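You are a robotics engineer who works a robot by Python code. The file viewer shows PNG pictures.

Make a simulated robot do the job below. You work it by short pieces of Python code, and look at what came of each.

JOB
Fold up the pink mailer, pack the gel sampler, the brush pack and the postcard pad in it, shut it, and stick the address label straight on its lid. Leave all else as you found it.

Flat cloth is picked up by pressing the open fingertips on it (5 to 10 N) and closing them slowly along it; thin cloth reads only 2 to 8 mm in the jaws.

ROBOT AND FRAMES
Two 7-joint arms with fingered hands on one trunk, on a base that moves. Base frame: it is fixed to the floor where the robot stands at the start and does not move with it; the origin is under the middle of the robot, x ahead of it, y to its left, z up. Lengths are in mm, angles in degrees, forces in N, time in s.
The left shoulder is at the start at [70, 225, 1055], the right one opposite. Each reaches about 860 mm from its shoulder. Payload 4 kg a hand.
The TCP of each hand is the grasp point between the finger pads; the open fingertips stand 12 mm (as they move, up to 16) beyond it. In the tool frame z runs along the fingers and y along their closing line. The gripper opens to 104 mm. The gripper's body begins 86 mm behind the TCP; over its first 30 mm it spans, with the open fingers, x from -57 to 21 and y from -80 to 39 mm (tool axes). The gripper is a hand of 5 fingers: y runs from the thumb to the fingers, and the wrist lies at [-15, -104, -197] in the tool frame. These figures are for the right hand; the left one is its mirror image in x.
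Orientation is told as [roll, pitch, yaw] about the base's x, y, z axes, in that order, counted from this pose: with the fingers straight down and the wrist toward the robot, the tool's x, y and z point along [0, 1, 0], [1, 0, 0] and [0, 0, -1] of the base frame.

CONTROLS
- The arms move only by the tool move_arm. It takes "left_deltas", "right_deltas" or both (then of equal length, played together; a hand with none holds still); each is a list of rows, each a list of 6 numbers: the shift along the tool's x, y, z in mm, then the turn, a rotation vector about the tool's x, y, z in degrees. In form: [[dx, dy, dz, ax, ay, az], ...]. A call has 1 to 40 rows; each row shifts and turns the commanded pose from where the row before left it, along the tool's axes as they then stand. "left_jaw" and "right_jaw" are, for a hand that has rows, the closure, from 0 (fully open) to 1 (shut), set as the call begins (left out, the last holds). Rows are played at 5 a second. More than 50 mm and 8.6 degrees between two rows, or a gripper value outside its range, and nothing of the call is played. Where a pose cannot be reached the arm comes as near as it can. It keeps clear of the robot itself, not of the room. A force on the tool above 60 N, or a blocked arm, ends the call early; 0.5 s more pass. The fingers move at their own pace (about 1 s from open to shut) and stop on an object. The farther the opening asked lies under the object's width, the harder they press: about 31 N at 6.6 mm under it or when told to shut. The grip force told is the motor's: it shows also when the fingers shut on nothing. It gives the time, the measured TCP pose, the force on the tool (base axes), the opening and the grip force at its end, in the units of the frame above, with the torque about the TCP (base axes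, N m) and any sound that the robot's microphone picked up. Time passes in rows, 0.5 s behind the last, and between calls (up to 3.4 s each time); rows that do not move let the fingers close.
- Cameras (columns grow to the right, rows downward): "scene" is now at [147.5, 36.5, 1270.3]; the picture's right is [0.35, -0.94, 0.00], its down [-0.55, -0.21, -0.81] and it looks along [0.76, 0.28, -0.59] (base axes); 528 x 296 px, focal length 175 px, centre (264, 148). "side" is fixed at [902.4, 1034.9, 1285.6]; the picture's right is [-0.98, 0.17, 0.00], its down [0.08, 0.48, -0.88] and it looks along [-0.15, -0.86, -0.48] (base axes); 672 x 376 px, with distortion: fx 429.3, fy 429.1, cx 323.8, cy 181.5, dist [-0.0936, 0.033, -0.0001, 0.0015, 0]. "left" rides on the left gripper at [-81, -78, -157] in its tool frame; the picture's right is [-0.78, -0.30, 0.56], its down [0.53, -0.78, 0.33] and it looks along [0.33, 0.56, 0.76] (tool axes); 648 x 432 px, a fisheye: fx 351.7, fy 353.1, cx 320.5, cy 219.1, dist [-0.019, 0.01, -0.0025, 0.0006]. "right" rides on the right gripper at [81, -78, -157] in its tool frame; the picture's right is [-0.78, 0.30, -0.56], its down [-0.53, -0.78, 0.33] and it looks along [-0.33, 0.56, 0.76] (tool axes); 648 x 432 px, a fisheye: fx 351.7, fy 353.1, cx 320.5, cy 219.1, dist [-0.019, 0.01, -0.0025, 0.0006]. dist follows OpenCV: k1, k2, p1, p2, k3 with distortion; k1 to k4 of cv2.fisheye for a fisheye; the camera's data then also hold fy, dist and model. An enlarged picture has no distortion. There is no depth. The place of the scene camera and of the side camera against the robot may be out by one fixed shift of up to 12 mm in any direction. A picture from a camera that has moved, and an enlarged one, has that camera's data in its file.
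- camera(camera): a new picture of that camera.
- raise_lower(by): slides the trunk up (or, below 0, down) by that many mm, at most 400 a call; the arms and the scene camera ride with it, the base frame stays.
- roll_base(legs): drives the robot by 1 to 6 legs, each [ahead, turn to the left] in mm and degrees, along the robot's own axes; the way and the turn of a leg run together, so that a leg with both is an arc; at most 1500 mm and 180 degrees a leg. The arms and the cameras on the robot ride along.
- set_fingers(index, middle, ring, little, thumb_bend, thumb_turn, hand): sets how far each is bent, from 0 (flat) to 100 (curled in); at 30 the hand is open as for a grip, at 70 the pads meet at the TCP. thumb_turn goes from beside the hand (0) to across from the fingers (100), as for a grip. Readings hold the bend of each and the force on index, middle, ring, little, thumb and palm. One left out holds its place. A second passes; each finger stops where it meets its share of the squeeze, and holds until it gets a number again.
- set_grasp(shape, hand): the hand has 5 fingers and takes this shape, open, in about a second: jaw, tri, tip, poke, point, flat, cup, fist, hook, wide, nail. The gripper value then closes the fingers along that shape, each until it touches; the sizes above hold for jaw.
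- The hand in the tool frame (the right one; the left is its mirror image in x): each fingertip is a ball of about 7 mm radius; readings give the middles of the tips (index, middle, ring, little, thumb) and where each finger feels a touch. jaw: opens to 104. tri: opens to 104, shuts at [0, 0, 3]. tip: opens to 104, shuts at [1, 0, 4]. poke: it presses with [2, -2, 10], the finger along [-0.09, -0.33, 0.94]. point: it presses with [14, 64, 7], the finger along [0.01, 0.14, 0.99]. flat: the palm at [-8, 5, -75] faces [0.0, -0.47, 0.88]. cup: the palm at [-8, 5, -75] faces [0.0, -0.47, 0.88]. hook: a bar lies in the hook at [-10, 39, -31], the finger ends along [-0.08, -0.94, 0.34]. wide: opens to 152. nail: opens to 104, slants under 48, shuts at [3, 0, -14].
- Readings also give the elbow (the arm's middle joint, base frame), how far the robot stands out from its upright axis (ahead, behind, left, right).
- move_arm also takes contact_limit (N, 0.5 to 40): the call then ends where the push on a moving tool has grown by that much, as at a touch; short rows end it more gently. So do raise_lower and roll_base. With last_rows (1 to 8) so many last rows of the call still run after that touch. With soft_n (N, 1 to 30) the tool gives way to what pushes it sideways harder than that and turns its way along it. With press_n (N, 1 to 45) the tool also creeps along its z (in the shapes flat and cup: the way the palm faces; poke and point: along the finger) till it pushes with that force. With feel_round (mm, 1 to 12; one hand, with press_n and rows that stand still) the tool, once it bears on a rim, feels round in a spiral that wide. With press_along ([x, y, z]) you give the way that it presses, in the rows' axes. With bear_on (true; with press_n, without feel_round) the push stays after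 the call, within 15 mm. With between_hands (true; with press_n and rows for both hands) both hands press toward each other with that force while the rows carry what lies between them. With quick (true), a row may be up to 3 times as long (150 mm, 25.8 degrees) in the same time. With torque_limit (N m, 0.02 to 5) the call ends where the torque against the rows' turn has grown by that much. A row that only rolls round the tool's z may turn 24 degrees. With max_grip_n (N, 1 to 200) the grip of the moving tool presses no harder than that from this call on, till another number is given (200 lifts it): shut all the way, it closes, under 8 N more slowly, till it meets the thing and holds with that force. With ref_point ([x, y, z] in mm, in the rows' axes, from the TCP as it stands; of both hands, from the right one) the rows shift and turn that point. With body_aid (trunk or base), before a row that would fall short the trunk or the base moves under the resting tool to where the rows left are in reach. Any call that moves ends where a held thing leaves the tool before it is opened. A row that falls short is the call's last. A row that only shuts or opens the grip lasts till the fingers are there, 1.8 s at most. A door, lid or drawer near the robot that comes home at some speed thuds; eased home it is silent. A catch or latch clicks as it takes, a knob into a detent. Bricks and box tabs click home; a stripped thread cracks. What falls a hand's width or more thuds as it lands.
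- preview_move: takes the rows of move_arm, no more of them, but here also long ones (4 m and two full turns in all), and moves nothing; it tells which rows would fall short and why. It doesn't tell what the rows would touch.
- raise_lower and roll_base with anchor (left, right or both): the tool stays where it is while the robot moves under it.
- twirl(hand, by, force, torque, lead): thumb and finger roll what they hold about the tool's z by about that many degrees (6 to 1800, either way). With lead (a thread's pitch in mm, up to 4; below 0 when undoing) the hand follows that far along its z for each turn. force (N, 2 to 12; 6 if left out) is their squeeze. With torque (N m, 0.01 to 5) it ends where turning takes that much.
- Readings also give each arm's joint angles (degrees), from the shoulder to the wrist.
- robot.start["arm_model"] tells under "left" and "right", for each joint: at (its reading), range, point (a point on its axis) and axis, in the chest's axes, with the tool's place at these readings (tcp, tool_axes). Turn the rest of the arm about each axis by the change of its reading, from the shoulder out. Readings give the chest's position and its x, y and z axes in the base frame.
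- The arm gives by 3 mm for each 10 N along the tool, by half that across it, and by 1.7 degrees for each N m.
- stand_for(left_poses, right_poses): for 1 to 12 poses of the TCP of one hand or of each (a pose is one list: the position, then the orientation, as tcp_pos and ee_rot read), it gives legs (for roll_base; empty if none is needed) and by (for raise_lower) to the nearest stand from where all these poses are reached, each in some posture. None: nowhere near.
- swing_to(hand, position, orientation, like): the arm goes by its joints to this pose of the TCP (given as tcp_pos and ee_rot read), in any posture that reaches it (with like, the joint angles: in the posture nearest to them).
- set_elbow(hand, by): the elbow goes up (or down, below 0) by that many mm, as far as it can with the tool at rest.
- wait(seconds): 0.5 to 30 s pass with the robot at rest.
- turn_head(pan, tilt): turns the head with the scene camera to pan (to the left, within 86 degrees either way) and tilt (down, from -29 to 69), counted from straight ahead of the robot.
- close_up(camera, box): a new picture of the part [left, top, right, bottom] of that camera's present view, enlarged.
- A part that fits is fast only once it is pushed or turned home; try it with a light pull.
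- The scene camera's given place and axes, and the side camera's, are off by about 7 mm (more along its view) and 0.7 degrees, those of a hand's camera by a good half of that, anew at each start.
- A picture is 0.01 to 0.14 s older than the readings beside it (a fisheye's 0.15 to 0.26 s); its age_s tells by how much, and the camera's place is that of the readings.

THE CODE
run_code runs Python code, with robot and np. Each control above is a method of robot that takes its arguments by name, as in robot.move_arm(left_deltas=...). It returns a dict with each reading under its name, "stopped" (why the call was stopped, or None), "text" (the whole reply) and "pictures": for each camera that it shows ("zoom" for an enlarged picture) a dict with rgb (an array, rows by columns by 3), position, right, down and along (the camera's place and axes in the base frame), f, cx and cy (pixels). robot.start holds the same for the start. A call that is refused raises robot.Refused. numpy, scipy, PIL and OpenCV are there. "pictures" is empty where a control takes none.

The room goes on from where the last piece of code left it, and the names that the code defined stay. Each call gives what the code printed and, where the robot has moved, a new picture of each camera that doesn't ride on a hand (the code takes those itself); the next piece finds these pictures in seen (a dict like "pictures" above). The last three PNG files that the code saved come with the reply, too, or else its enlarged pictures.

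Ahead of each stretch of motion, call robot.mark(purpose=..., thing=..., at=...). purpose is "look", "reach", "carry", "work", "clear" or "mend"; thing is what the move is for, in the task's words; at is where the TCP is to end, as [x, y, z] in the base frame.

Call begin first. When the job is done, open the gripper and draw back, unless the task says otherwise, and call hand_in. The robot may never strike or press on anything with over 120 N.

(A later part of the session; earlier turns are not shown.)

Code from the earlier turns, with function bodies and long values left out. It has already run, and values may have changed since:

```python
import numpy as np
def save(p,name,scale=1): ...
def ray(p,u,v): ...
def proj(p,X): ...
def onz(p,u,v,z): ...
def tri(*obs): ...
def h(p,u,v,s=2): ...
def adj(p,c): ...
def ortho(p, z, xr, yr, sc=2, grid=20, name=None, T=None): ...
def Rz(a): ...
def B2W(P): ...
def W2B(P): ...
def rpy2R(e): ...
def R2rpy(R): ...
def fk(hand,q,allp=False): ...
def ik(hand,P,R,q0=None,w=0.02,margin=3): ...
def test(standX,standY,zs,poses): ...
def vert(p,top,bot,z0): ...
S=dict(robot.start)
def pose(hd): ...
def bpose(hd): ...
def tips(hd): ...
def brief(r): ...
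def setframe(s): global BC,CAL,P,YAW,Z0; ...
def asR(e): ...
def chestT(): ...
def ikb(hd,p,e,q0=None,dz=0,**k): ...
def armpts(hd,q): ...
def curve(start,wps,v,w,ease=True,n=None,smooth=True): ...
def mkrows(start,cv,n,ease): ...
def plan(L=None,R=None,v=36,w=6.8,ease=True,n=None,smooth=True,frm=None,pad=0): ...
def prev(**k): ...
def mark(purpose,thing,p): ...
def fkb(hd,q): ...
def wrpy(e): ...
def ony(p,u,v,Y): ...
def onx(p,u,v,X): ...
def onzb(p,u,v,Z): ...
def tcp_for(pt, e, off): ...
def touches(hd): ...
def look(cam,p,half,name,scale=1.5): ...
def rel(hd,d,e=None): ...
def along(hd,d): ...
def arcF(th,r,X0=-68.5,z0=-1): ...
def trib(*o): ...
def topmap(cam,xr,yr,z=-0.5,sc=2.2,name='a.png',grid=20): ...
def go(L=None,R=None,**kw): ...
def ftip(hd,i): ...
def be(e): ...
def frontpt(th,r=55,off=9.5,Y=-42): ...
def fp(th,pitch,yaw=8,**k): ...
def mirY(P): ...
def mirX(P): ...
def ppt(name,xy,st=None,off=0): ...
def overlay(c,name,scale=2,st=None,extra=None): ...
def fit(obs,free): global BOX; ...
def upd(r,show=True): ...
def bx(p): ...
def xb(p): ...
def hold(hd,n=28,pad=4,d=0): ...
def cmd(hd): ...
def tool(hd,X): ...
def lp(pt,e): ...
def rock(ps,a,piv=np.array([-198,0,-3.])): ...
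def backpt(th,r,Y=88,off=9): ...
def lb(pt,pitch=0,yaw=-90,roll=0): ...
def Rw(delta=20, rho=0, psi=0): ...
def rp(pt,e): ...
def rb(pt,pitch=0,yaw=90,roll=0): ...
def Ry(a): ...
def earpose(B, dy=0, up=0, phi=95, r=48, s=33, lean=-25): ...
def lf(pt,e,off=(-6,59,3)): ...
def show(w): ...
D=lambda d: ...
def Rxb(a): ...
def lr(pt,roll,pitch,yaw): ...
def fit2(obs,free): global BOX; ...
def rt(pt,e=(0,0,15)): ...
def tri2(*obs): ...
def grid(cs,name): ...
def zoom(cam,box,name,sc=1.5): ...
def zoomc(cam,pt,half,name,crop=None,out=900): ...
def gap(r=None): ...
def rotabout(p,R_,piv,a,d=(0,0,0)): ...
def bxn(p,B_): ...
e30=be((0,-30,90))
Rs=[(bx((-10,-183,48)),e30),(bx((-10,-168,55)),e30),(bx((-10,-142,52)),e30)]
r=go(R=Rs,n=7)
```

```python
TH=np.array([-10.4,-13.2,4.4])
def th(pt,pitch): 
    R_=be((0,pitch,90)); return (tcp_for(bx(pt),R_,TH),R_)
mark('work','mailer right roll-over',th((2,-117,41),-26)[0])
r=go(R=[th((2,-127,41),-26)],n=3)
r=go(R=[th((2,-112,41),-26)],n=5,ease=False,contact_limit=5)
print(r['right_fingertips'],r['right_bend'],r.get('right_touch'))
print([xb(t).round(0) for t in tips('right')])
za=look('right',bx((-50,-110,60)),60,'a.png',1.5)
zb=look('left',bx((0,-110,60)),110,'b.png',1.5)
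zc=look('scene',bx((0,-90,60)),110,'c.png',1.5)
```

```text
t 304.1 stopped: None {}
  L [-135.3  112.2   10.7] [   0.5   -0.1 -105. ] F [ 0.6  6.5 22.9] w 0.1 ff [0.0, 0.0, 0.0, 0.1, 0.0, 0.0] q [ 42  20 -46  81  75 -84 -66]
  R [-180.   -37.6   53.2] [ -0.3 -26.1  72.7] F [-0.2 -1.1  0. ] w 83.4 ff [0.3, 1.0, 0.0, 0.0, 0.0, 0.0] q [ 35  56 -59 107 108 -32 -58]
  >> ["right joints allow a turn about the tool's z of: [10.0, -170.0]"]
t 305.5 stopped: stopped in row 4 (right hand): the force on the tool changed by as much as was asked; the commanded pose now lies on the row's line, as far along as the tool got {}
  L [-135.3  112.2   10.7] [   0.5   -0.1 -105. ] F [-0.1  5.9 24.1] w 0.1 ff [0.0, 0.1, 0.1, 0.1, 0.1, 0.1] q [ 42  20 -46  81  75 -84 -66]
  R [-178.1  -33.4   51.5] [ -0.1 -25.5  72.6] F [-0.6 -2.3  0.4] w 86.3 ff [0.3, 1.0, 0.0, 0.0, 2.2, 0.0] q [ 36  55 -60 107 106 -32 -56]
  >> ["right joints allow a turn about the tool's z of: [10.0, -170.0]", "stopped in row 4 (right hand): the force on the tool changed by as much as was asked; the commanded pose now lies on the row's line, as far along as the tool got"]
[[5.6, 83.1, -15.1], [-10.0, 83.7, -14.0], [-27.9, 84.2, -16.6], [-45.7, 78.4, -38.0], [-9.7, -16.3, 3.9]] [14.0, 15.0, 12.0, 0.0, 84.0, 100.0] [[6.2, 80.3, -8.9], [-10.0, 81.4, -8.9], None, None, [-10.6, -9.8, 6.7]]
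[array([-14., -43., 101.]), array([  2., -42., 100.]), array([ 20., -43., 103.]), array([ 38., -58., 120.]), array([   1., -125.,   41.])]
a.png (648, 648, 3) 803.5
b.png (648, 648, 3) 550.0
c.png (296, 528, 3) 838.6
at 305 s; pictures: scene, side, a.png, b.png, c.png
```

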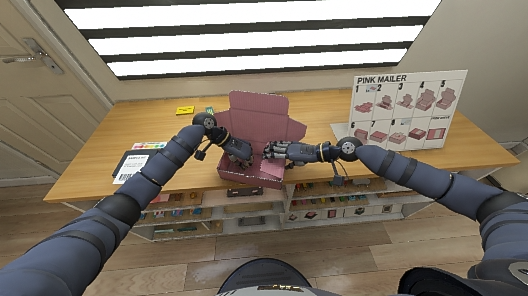

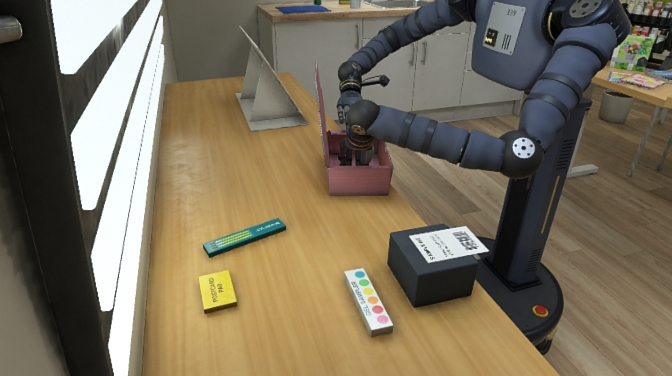

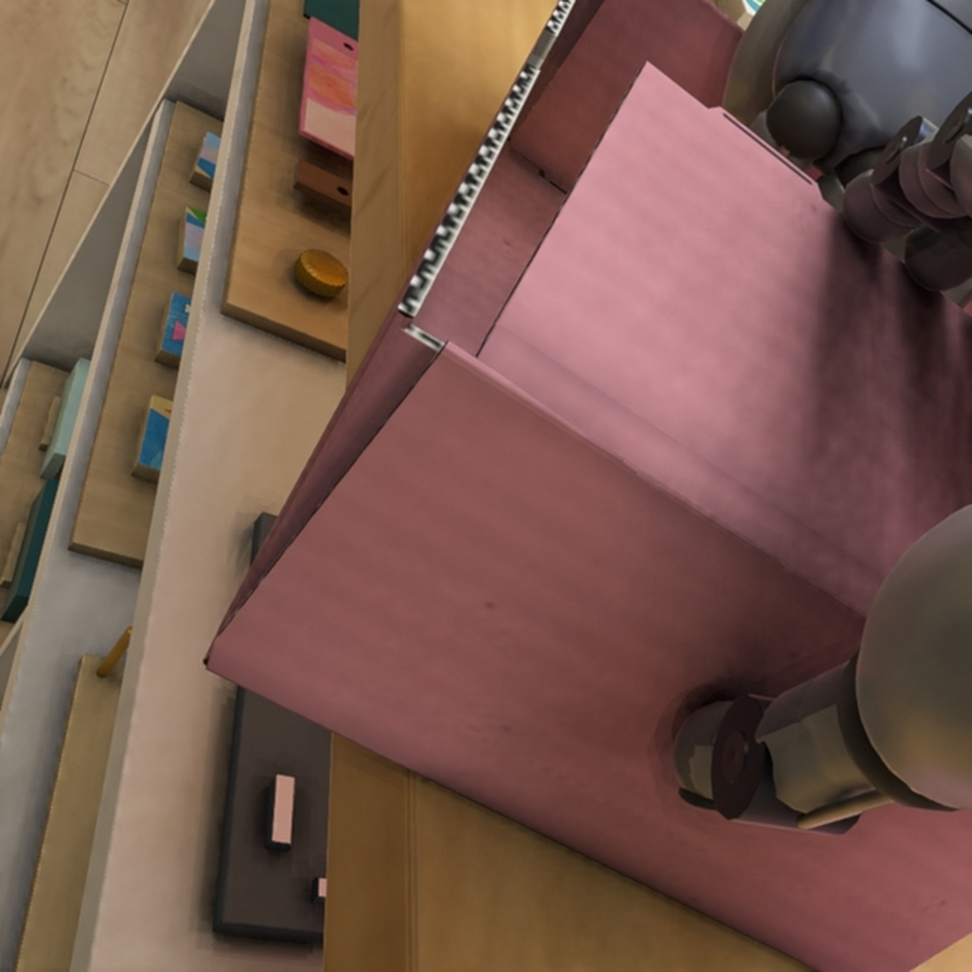

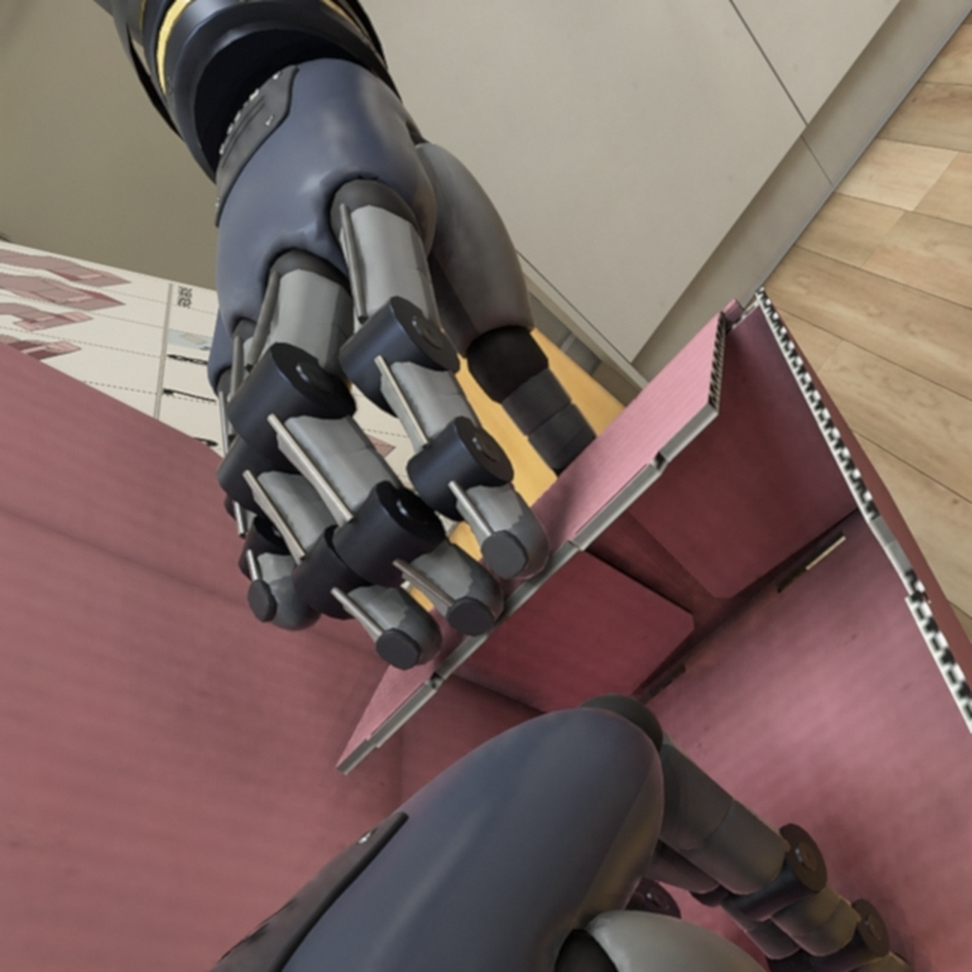

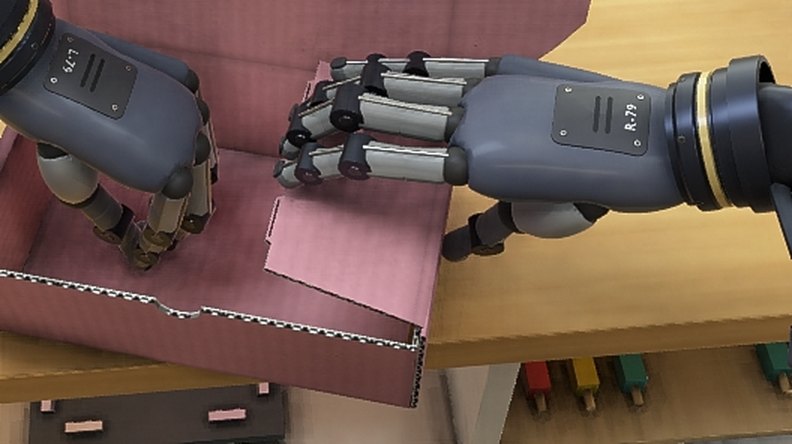

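```python
r=robot.set_fingers(hand='right',index=40,middle=40,ring=40,little=32,thumb_bend=72); upd(r)
print(r['right_fingertips'],r['right_bend'],r.get('right_touch'))
print([xb(t).round(0) for t in tips('right')])
za=look('right',bx((-55,-110,65)),40,'a.png',1.5)
zb=look('left',bx((0,-110,60)),110,'b.png',1.5)
zc=look('scene',bx((0,-90,60)),110,'c.png',1.5)
```

```text
t 306.7 stopped: None {}
  L [-135.3  112.2   10.7] [   0.5   -0.1 -105. ] F [ 0.4  5.8 23.3] w 0.1 ff [0.0, 0.0, 0.1, 0.0, 0.0, 0.0] q [ 42  20 -46  81  75 -84 -66]
  R [-176.9  -32.6   52. ] [ -0.1 -25.5  72.6] F [0.8 1.  2.5] w 57.1 ff [0.9, 0.0, 2.5, 0.0, 1.4, 0.1] q [ 36  55 -60 107 106 -32 -56]
[[5.1, 48.9, 2.9], [-10.9, 78.8, -6.6], [-27.0, 43.4, -0.7], [-43.5, 56.2, -18.7], [-18.9, -18.7, 2.7]] [38.0, 19.0, 43.0, 31.0, 34.0, 100.0] [[4.9, 45.5, 8.1], None, [-27.1, 42.5, 4.7], None, [-18.1, -12.1, 6.8]]
[array([-12., -65.,  70.]), array([  4., -42.,  92.]), array([ 20., -72.,  71.]), array([ 36., -68.,  93.]), array([  12., -126.,   42.])]
a.png (648, 648, 3) 1252.5
b.png (648, 648, 3) 550.0
c.png (296, 528, 3) 838.6
at 307 s; pictures: scene, side, a.png, b.png, c.png
```

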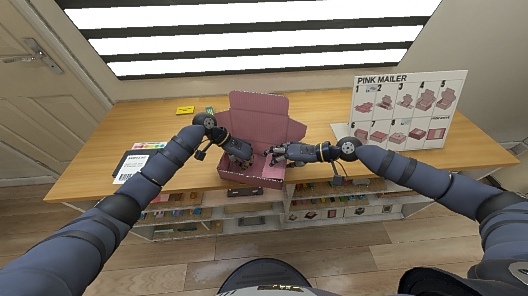

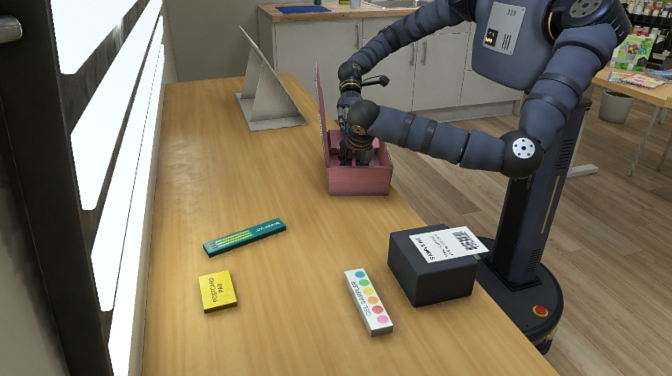

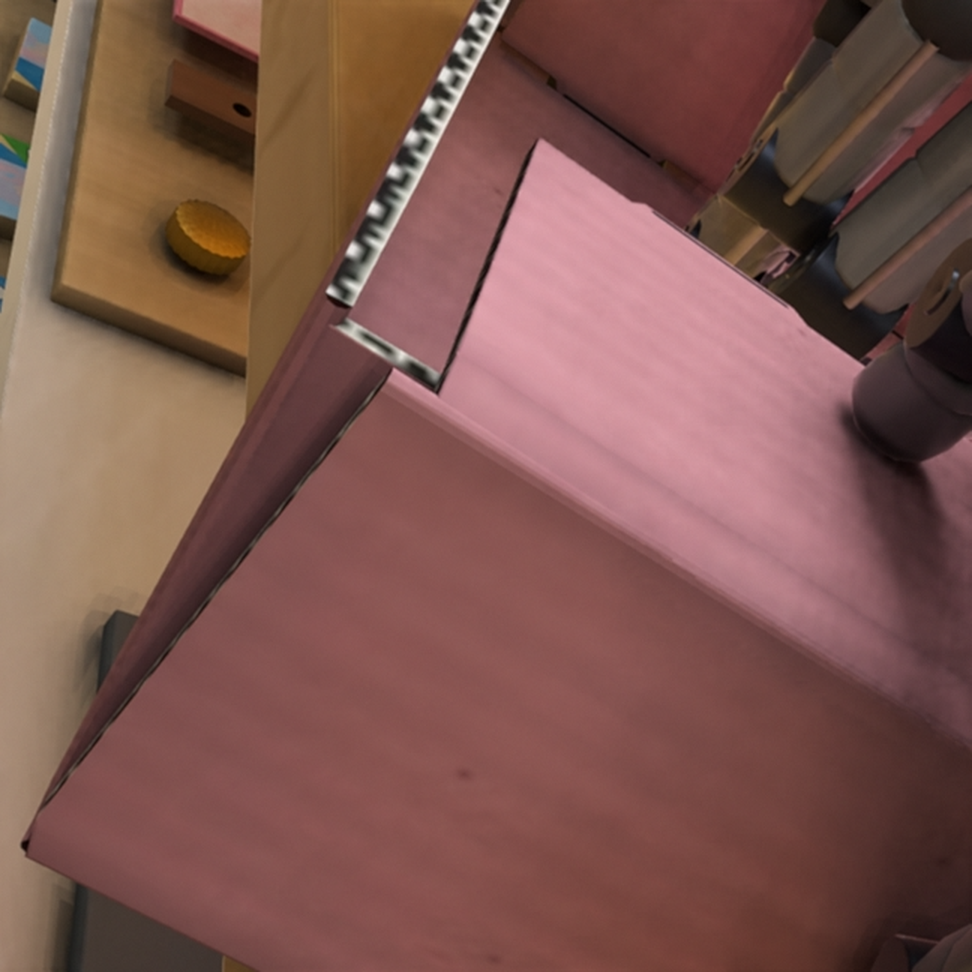

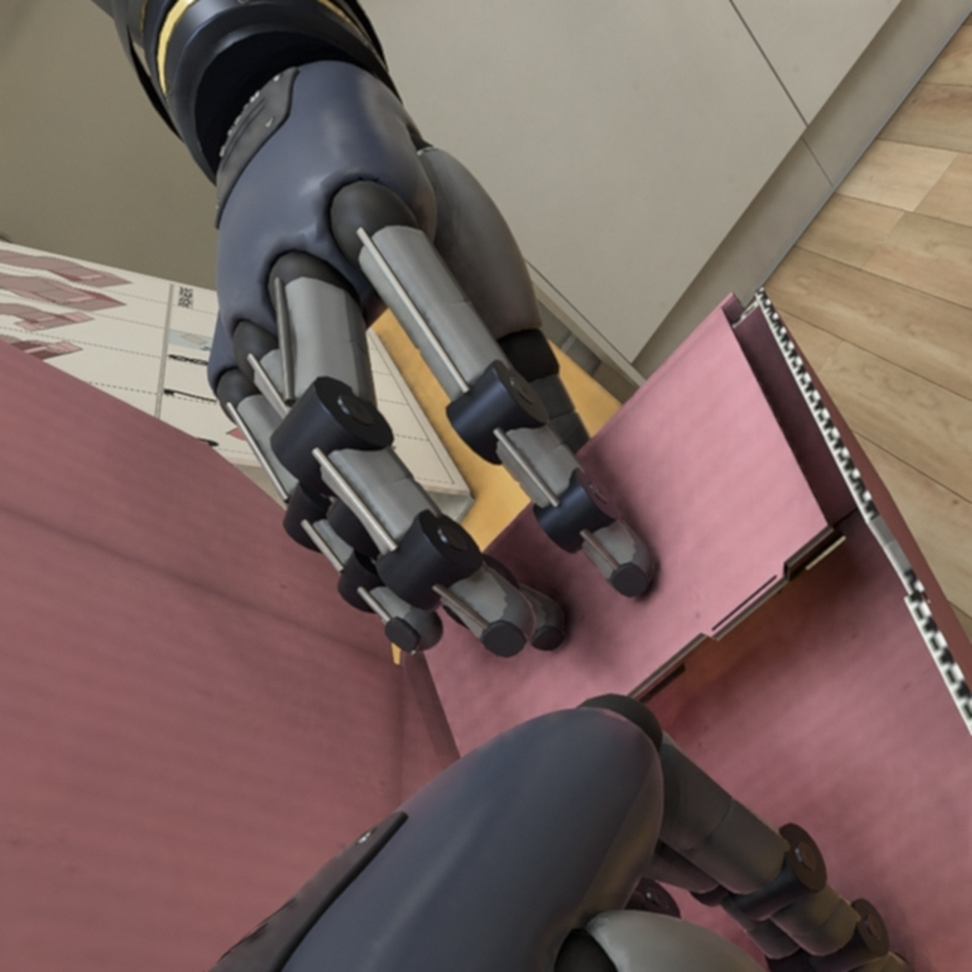

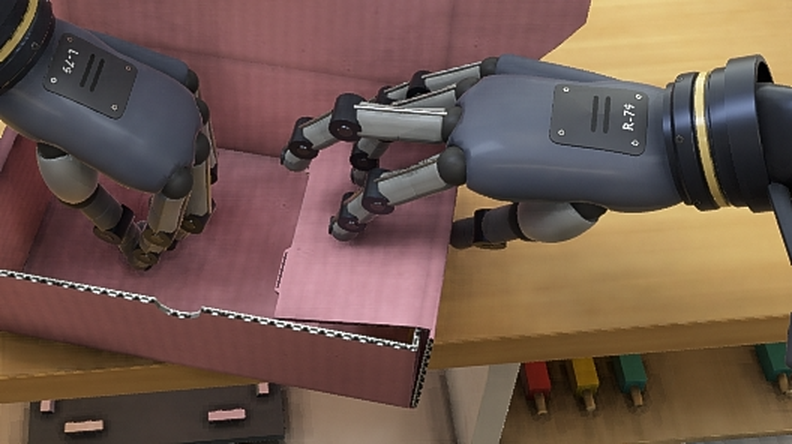

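```python
pr,Rr=bpose('right')
r=go(R=[(pr+D((0,9,-2)),Rr)],n=3,ease=False)
print(r['right_fingertips'],r['right_bend'],r.get('right_touch'))
print([xb(t).round(0) for t in tips('right')])
za=look('right',bx((-55,-110,65)),40,'a.png',1.5)
zc=look('scene',bx((0,-90,60)),110,'c.png',1.5)
```

```text
t 308.1 stopped: None {}
  L [-135.4  112.2   10.7] [   0.6    0.  -105. ] F [ 1.6  7.  23. ] w 0.1 ff [0.0, 0.1, 0.0, 0.1, 0.0, 0.0] q [ 42  20 -46  81  75 -84 -66]
  R [-176.4  -28.7   50.4] [ -0.1 -25.3  72.3] F [-1.5 -5.   5.8] w 58.4 ff [1.8, 0.0, 0.1, 0.1, 6.6, 0.0] q [ 37  54 -61 107 104 -32 -54]
  >> ["right joints allow a turn about the tool's z of: [10.0, -170.0]"]
[[5.9, 47.9, 2.9], [-10.9, 78.8, -6.6], [-26.1, 47.4, -0.2], [-43.5, 53.3, -17.6], [-19.1, -20.4, 2.1]] [39.0, 19.0, 40.0, 34.0, 35.0, 100.0] [[6.1, 45.2, 8.1], None, None, None, [-18.3, -17.1, 5.4]]
[array([-13., -62.,  68.]), array([  3., -38.,  90.]), array([ 18., -64.,  71.]), array([ 36., -66.,  89.]), array([  11., -124.,   40.])]
a.png (648, 648, 3) 1205.7
c.png (296, 528, 3) 838.6
at 309 s; pictures: scene, side, a.png, c.png
```

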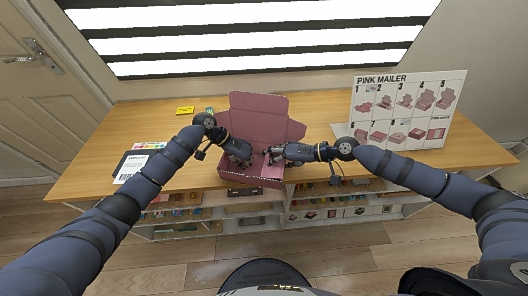

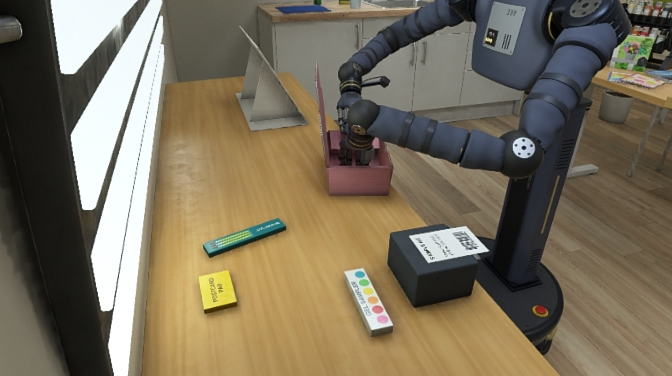

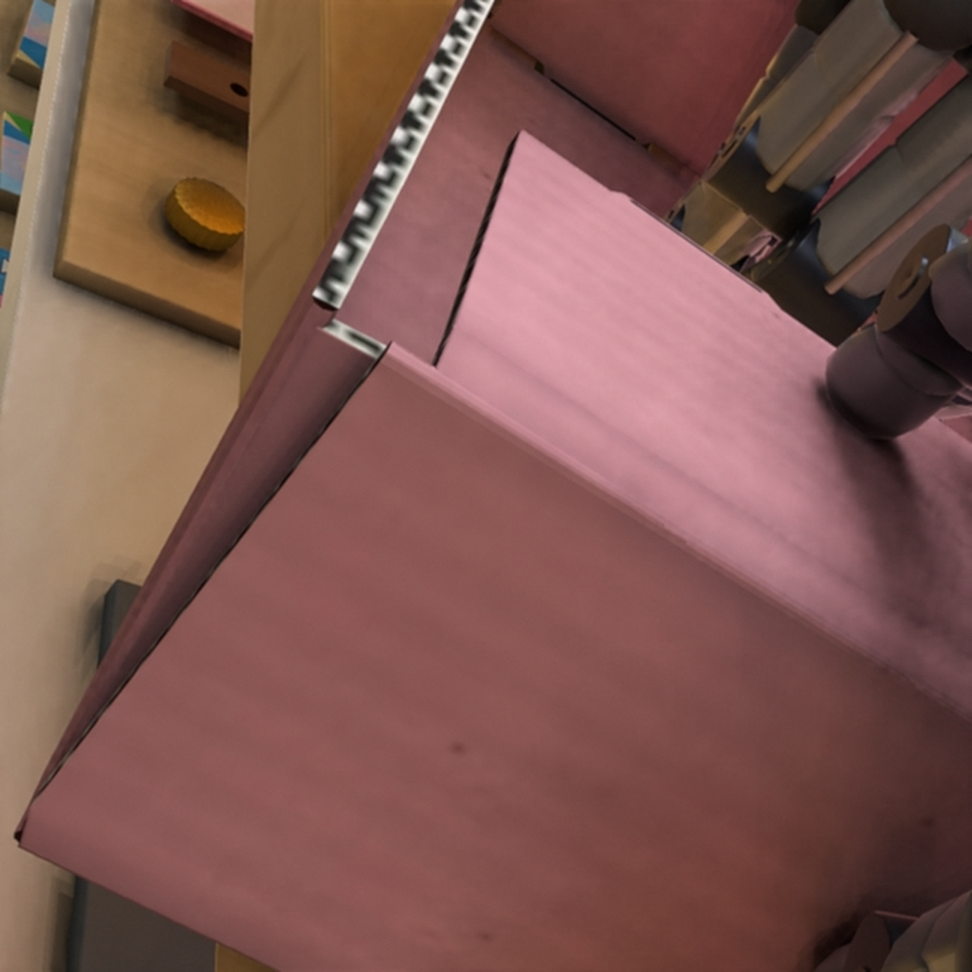

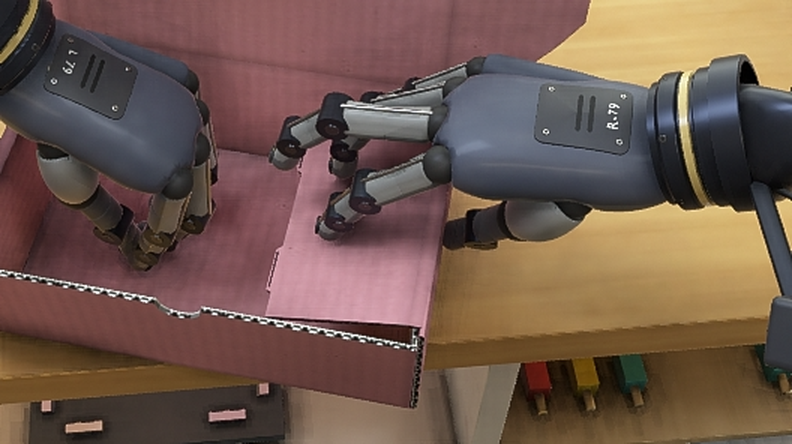

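```python
pr,Rr=bpose('right'); T_=np.array(S['right_fingertips'][4]); tp=pr+Rr@T_
def aboutX(R_,a):  # pitch the right hand (fingers down for a>0) about the box X axis
    from scipy.spatial.transform import Rotation as Rt_
    return Rt_.from_rotvec(-np.radians(a)*D((1,0,0))).as_matrix()@R_
Rs=[]
for a,dy in ((8,1.5),(16,3)):
    R_=aboutX(Rr,a); Rs.append((tp+D((0,dy,0))-R_@T_,R_))
print(R2rpy(Rs[-1][1]))
r=go(R=Rs,n=4)
print([xb(t).round(0) for t in tips('right')])
r=robot.set_fingers(hand='right',index=73,ring=73,little=66); upd(r)
print(r['right_fingertips'],r['right_bend'],r.get('right_touch'))
print([xb(t).round(0) for t in tips('right')])
za=look('right',bx((-55,-110,65)),40,'a.png',1.5)
zb=look('left',bx((-20,-110,40)),90,'b.png',1.5)
zc=look('scene',bx((0,-90,60)),110,'c.png',1.5)
```

```text
[-0.23 -9.3  72.35]
t 309.7 stopped: None {}
  L [-135.4  112.2   10.7] [   0.6    0.  -105. ] F [ 1.1  7.2 23.4] w 0.1 ff [0.0, 0.0, 0.0, 0.1, 0.0, 0.0] q [ 42  20 -46  81  75 -84 -66]
  R [-175.2  -22.1   45.7] [ 0.1 -9.5 72.6] F [-2.2 -5.9  7.6] w 52.8 ff [2.3, 0.1, 0.0, 0.0, 6.6, 0.0] q [ 49  50 -70 108  82 -43 -27]
  >> ["right joints allow a turn about the tool's z of: [120.0, -170.0]"]
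[array([-16., -60.,  47.]), array([  2., -23.,  65.]), array([ 18., -54.,  52.]), array([ 33., -50.,  72.]), array([  11., -123.,   39.])]
t 310.7 stopped: None {}
  L [-135.4  112.2   10.7] [   0.6   -0.1 -105. ] F [ 0.6  6.1 23.8] w 0.1 ff [0.1, 0.0, 0.0, 0.1, 0.0, 0.0] q [ 42  20 -46  81  75 -84 -66]
  R [-174.1  -21.4   43.8] [ 0.  -9.3 72.8] F [-0.1 -2.7  5.1] w 41.1 ff [0.0, 0.1, 3.8, 0.0, 7.0, 0.1] q [ 49  49 -70 108  81 -44 -27]
[[5.7, 24.9, 4.0], [-10.9, 78.8, -6.6], [-29.0, 14.8, -2.3], [-47.3, 27.8, -9.4], [-19.7, -25.4, 4.0]] [56.0, 19.0, 66.0, 53.0, 33.0, 100.0] [None, None, [-31.5, 10.9, 2.8], None, [-20.4, -19.8, 5.4]]
[array([-14., -74.,  44.]), array([  3., -22.,  63.]), array([ 21., -85.,  48.]), array([ 39., -73.,  58.]), array([  12., -124.,   36.])]
a.png (648, 648, 3) 1103.8
b.png (648, 648, 3) 757.0
c.png (296, 528, 3) 838.6
at 311 s; pictures: scene, side, a.png, b.png, c.png
```

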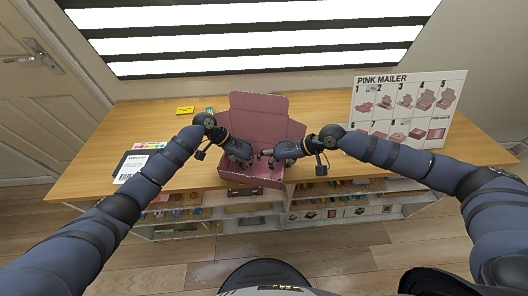

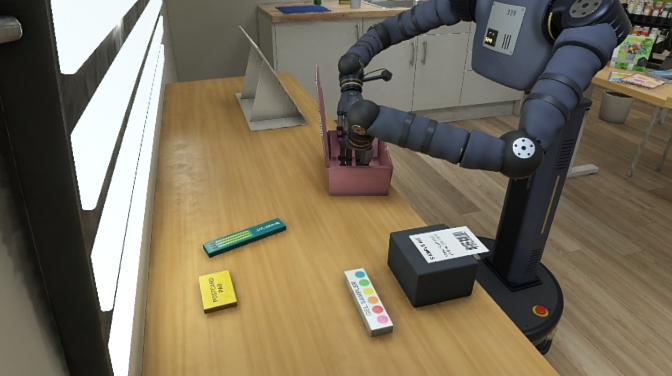

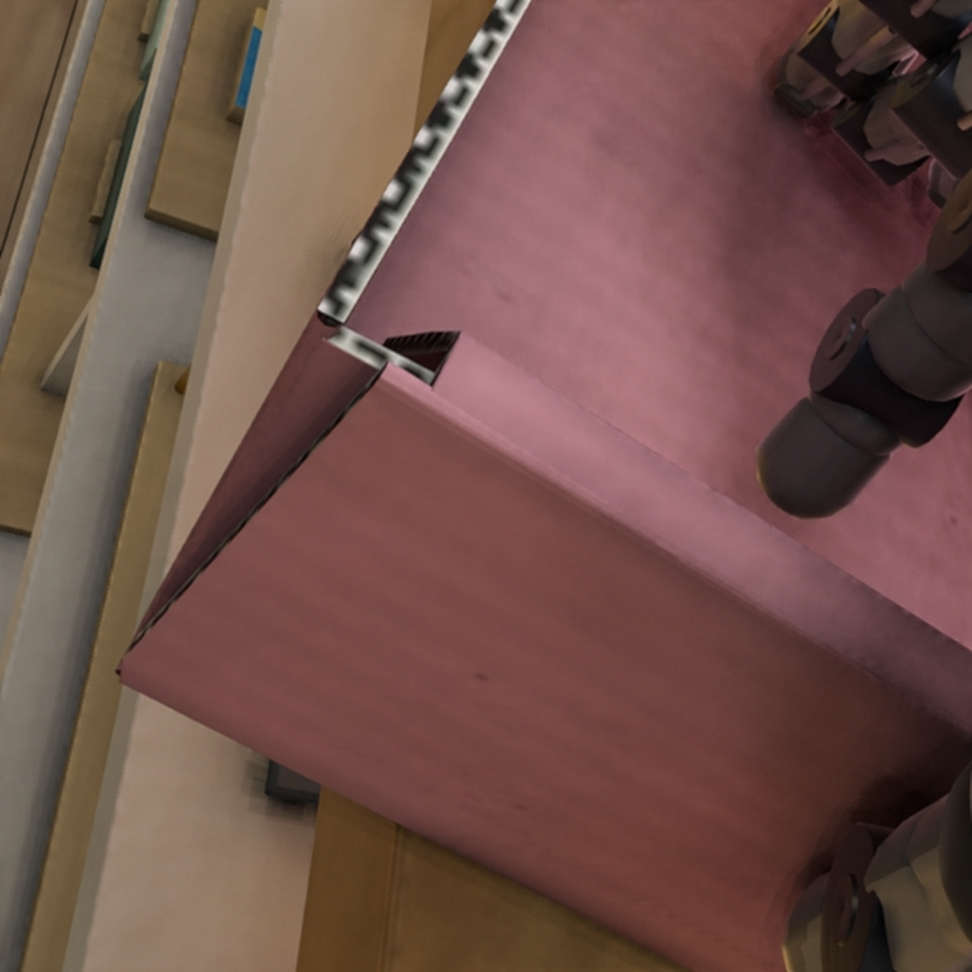

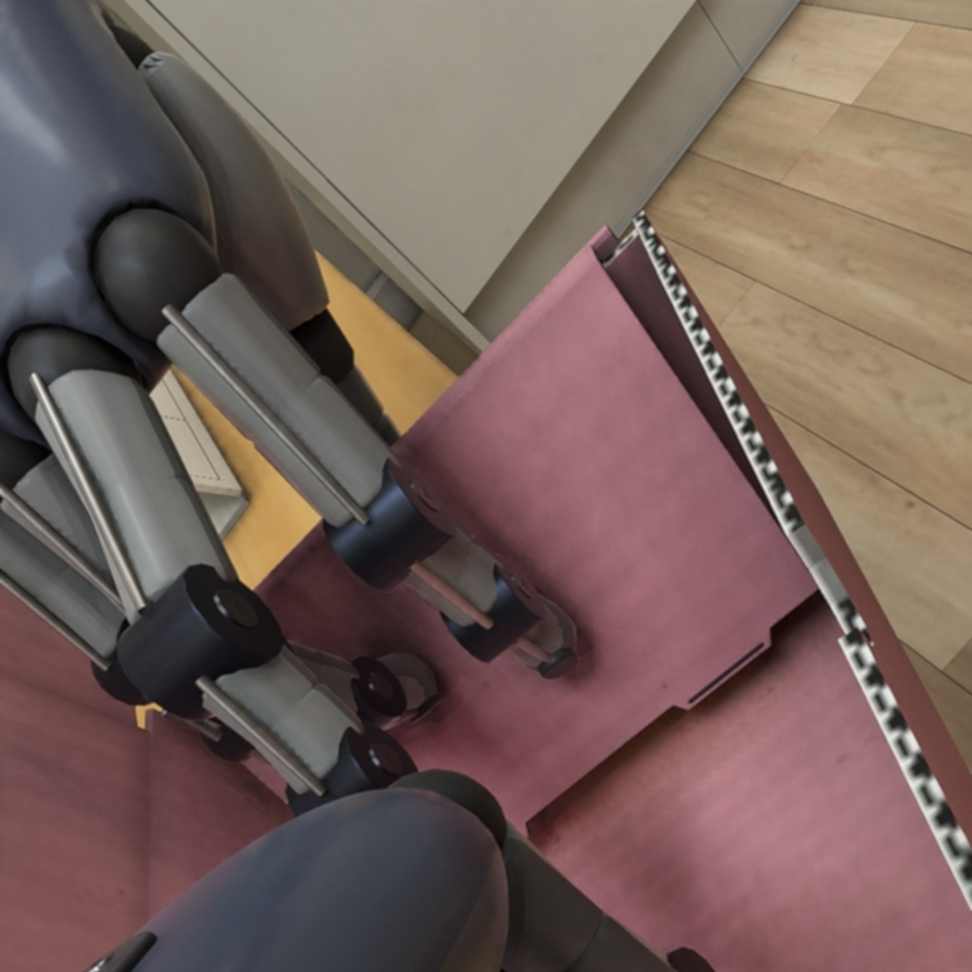

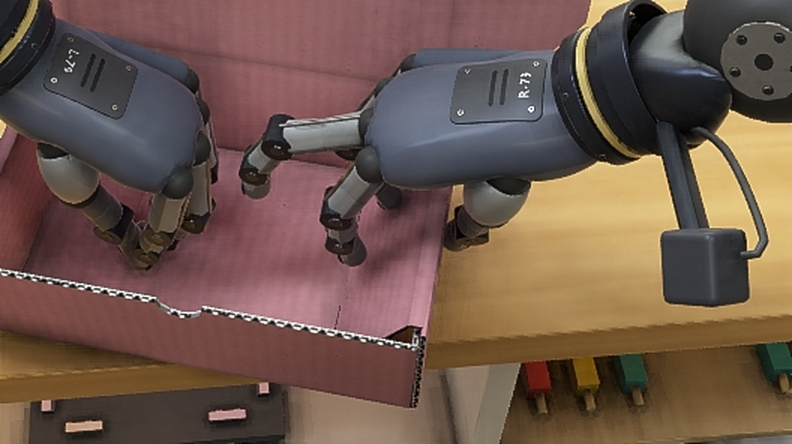

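```python
pr,Rr=bpose('right')
r=go(R=[(pr+D((6,-10,-2)),Rr)],n=3,pad=4,right_jaw=1.0,max_grip_n=200)
print(r['right_fingertips'],r['right_bend'],r.get('right_touch'))
print([xb(t).round(0) for t in tips('right')])
za=look('right',bx((-55,-110,65)),40,'a.png',1.5)
zb=look('left',bx((-20,-110,40)),90,'b.png',1.5)
zc=look('scene',bx((0,-90,60)),110,'c.png',1.5)
```

```text
t 312.9 stopped: None {}
  L [-135.3  112.1   10.7] [   0.5   -0.2 -105. ] F [ 1.   5.  23.8] w 0.1 ff [0.1, 0.0, 0.1, 0.0, 0.0, 0.1] q [ 42  20 -46  81  75 -84 -66]
  R [-172.3  -30.6   41.9] [ 0.2 -9.5 73.1] F [-0.5  2.7  1.7] w 73.2 ff [0.8, 0.1, 1.2, 1.1, 0.1, 0.1] q [ 49  50 -69 107  84 -43 -30]
  >> ["right joints allow a turn about the tool's z of: [120.0, -170.0]"]
[[6.4, 20.5, 4.1], [-10.4, 45.0, 3.4], [-27.4, 20.4, 1.5], [-43.0, 14.0, -12.0], [-0.3, -55.1, 2.5]] [58.0, 40.0, 61.0, 66.0, 33.0, 98.0] [[5.6, 15.5, 7.6], None, [-26.7, 13.4, 3.0], [-42.9, 9.4, -10.3], None]
[array([-10., -87.,  41.]), array([  7., -62.,  46.]), array([ 24., -87.,  44.]), array([ 39., -95.,  56.]), array([  -3., -161.,   30.])]
a.png (648, 648, 3) 1121.7
b.png (648, 648, 3) 761.0
c.png (296, 528, 3) 837.2
at 315 s; pictures: scene, side, a.png, b.png, c.png
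```

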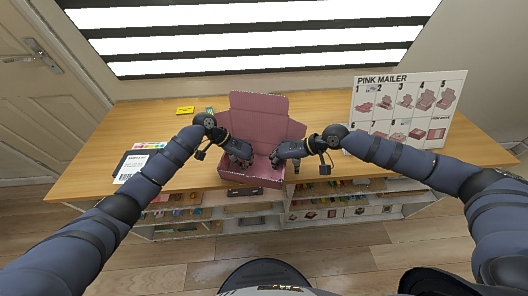

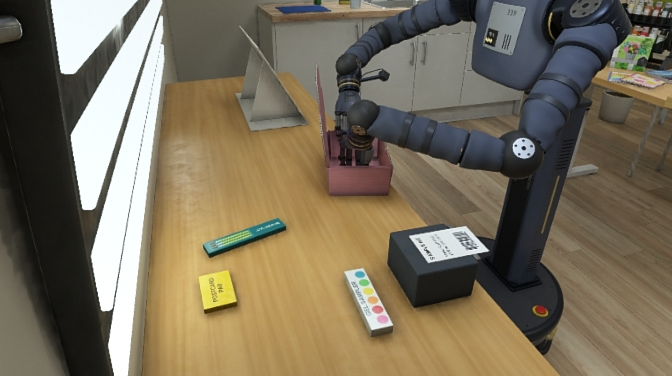

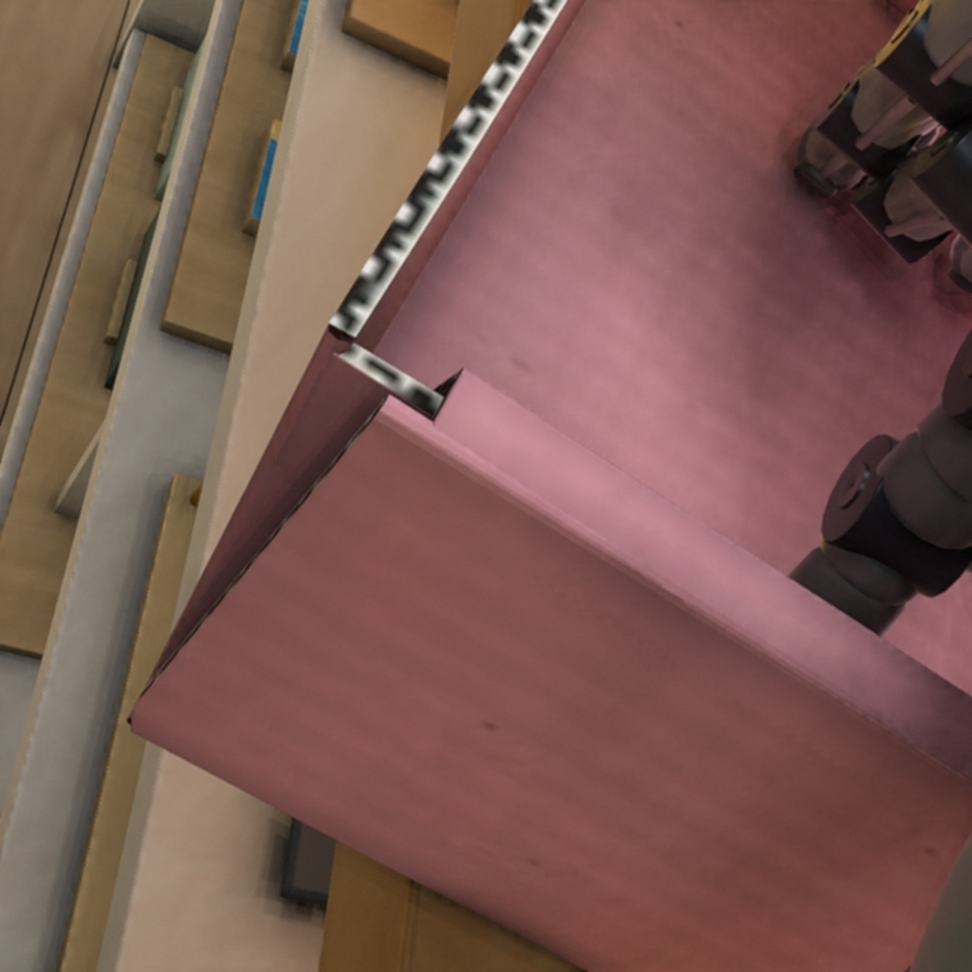

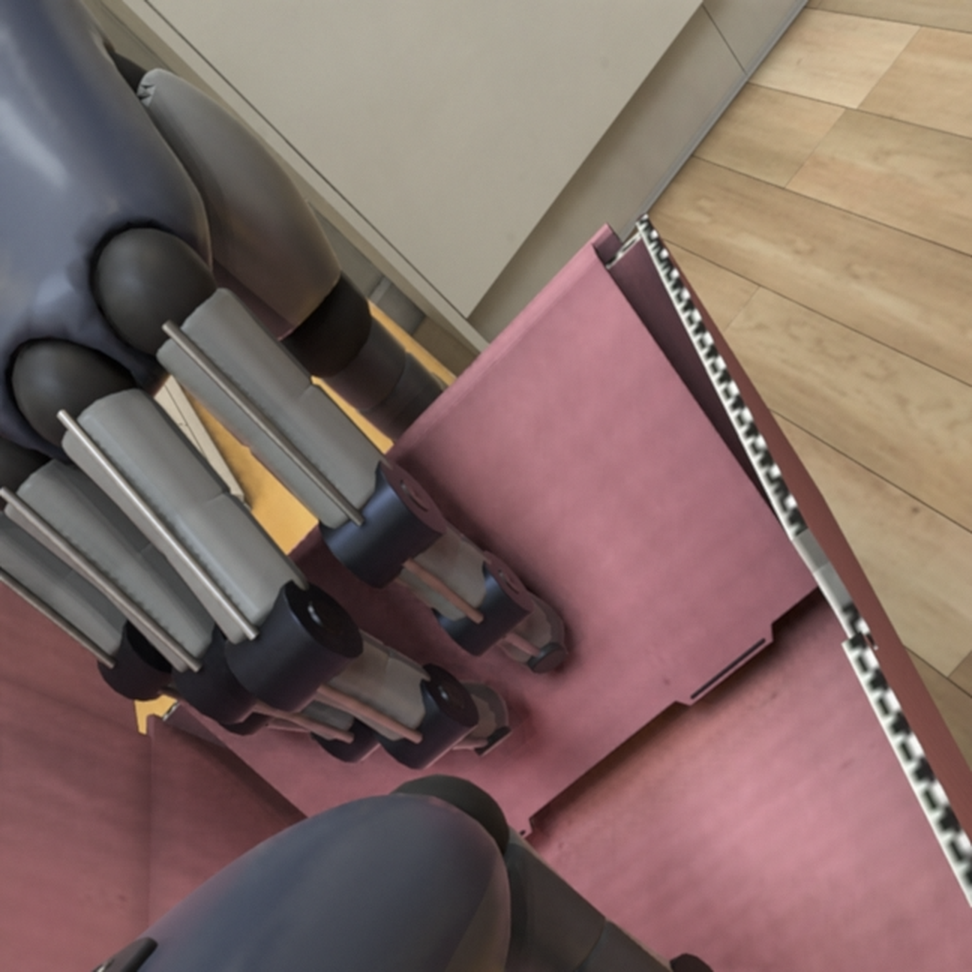

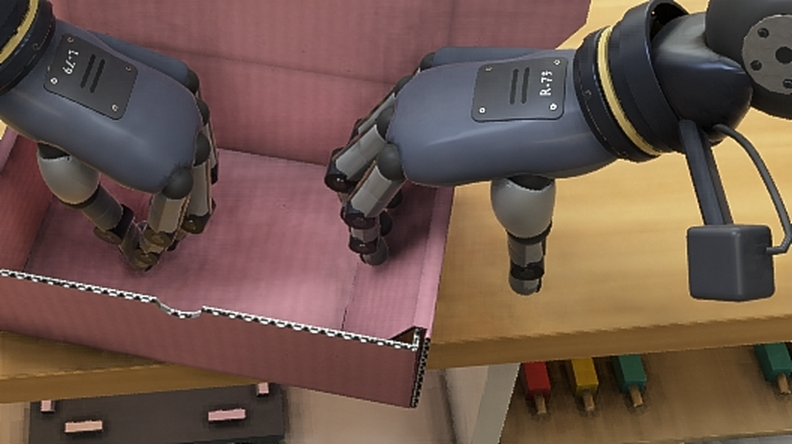

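```python
r=robot.wait(seconds=0.5); upd(r)
print(r['right_fingertips'],r['right_bend'],r.get('right_touch'))
print([xb(t).round(0) for t in tips('right')])
za=look('right',bx((-55,-110,65)),40,'a.png',1.5)
zb=look('left',bx((-20,-110,40)),90,'b.png',1.5)
zc=look('scene',bx((0,-90,60)),110,'c.png',1.5)
```

```text
t 315.7 stopped: None {}
  L [-135.4  111.1   10.3] [   0.6   -0.4 -105.1] F [ 0.2  2.1 22.9] w 0.1 ff [0.1, 0.1, 0.1, 0.1, 0.0, 0.1] q [ 42  20 -46  81  75 -84 -66]
  R [-169.4  -27.5   44.8] [ -0.1 -10.1  73. ] F [3.7 8.6 2.3] w 3.4 ff [19.5, 14.4, 0.0, 0.1, 22.4, 0.0] q [ 49  50 -69 107  84 -43 -30]
[[7.3, 2.5, 4.1], [-11.3, 4.9, 5.1], [-26.9, 11.1, -1.0], [-41.4, 14.6, -12.5], [0.9, -24.2, 3.4]] [70.0, 71.0, 69.0, 66.0, 58.0, 100.0] [[6.6, -1.0, 5.4], [-10.8, -0.4, 5.2], None, None, [0.3, -17.2, 4.1]]
[array([  -9., -100.,   41.]), array([ 10., -98.,  41.]), array([ 25., -93.,  48.]), array([ 40., -91.,  60.]), array([  -2., -127.,   37.])]
a.png (648, 648, 3) 1120.0
b.png (648, 648, 3) 756.6
c.png (296, 528, 3) 837.2
at 316 s; pictures: scene, side, a.png, b.png, c.png
```

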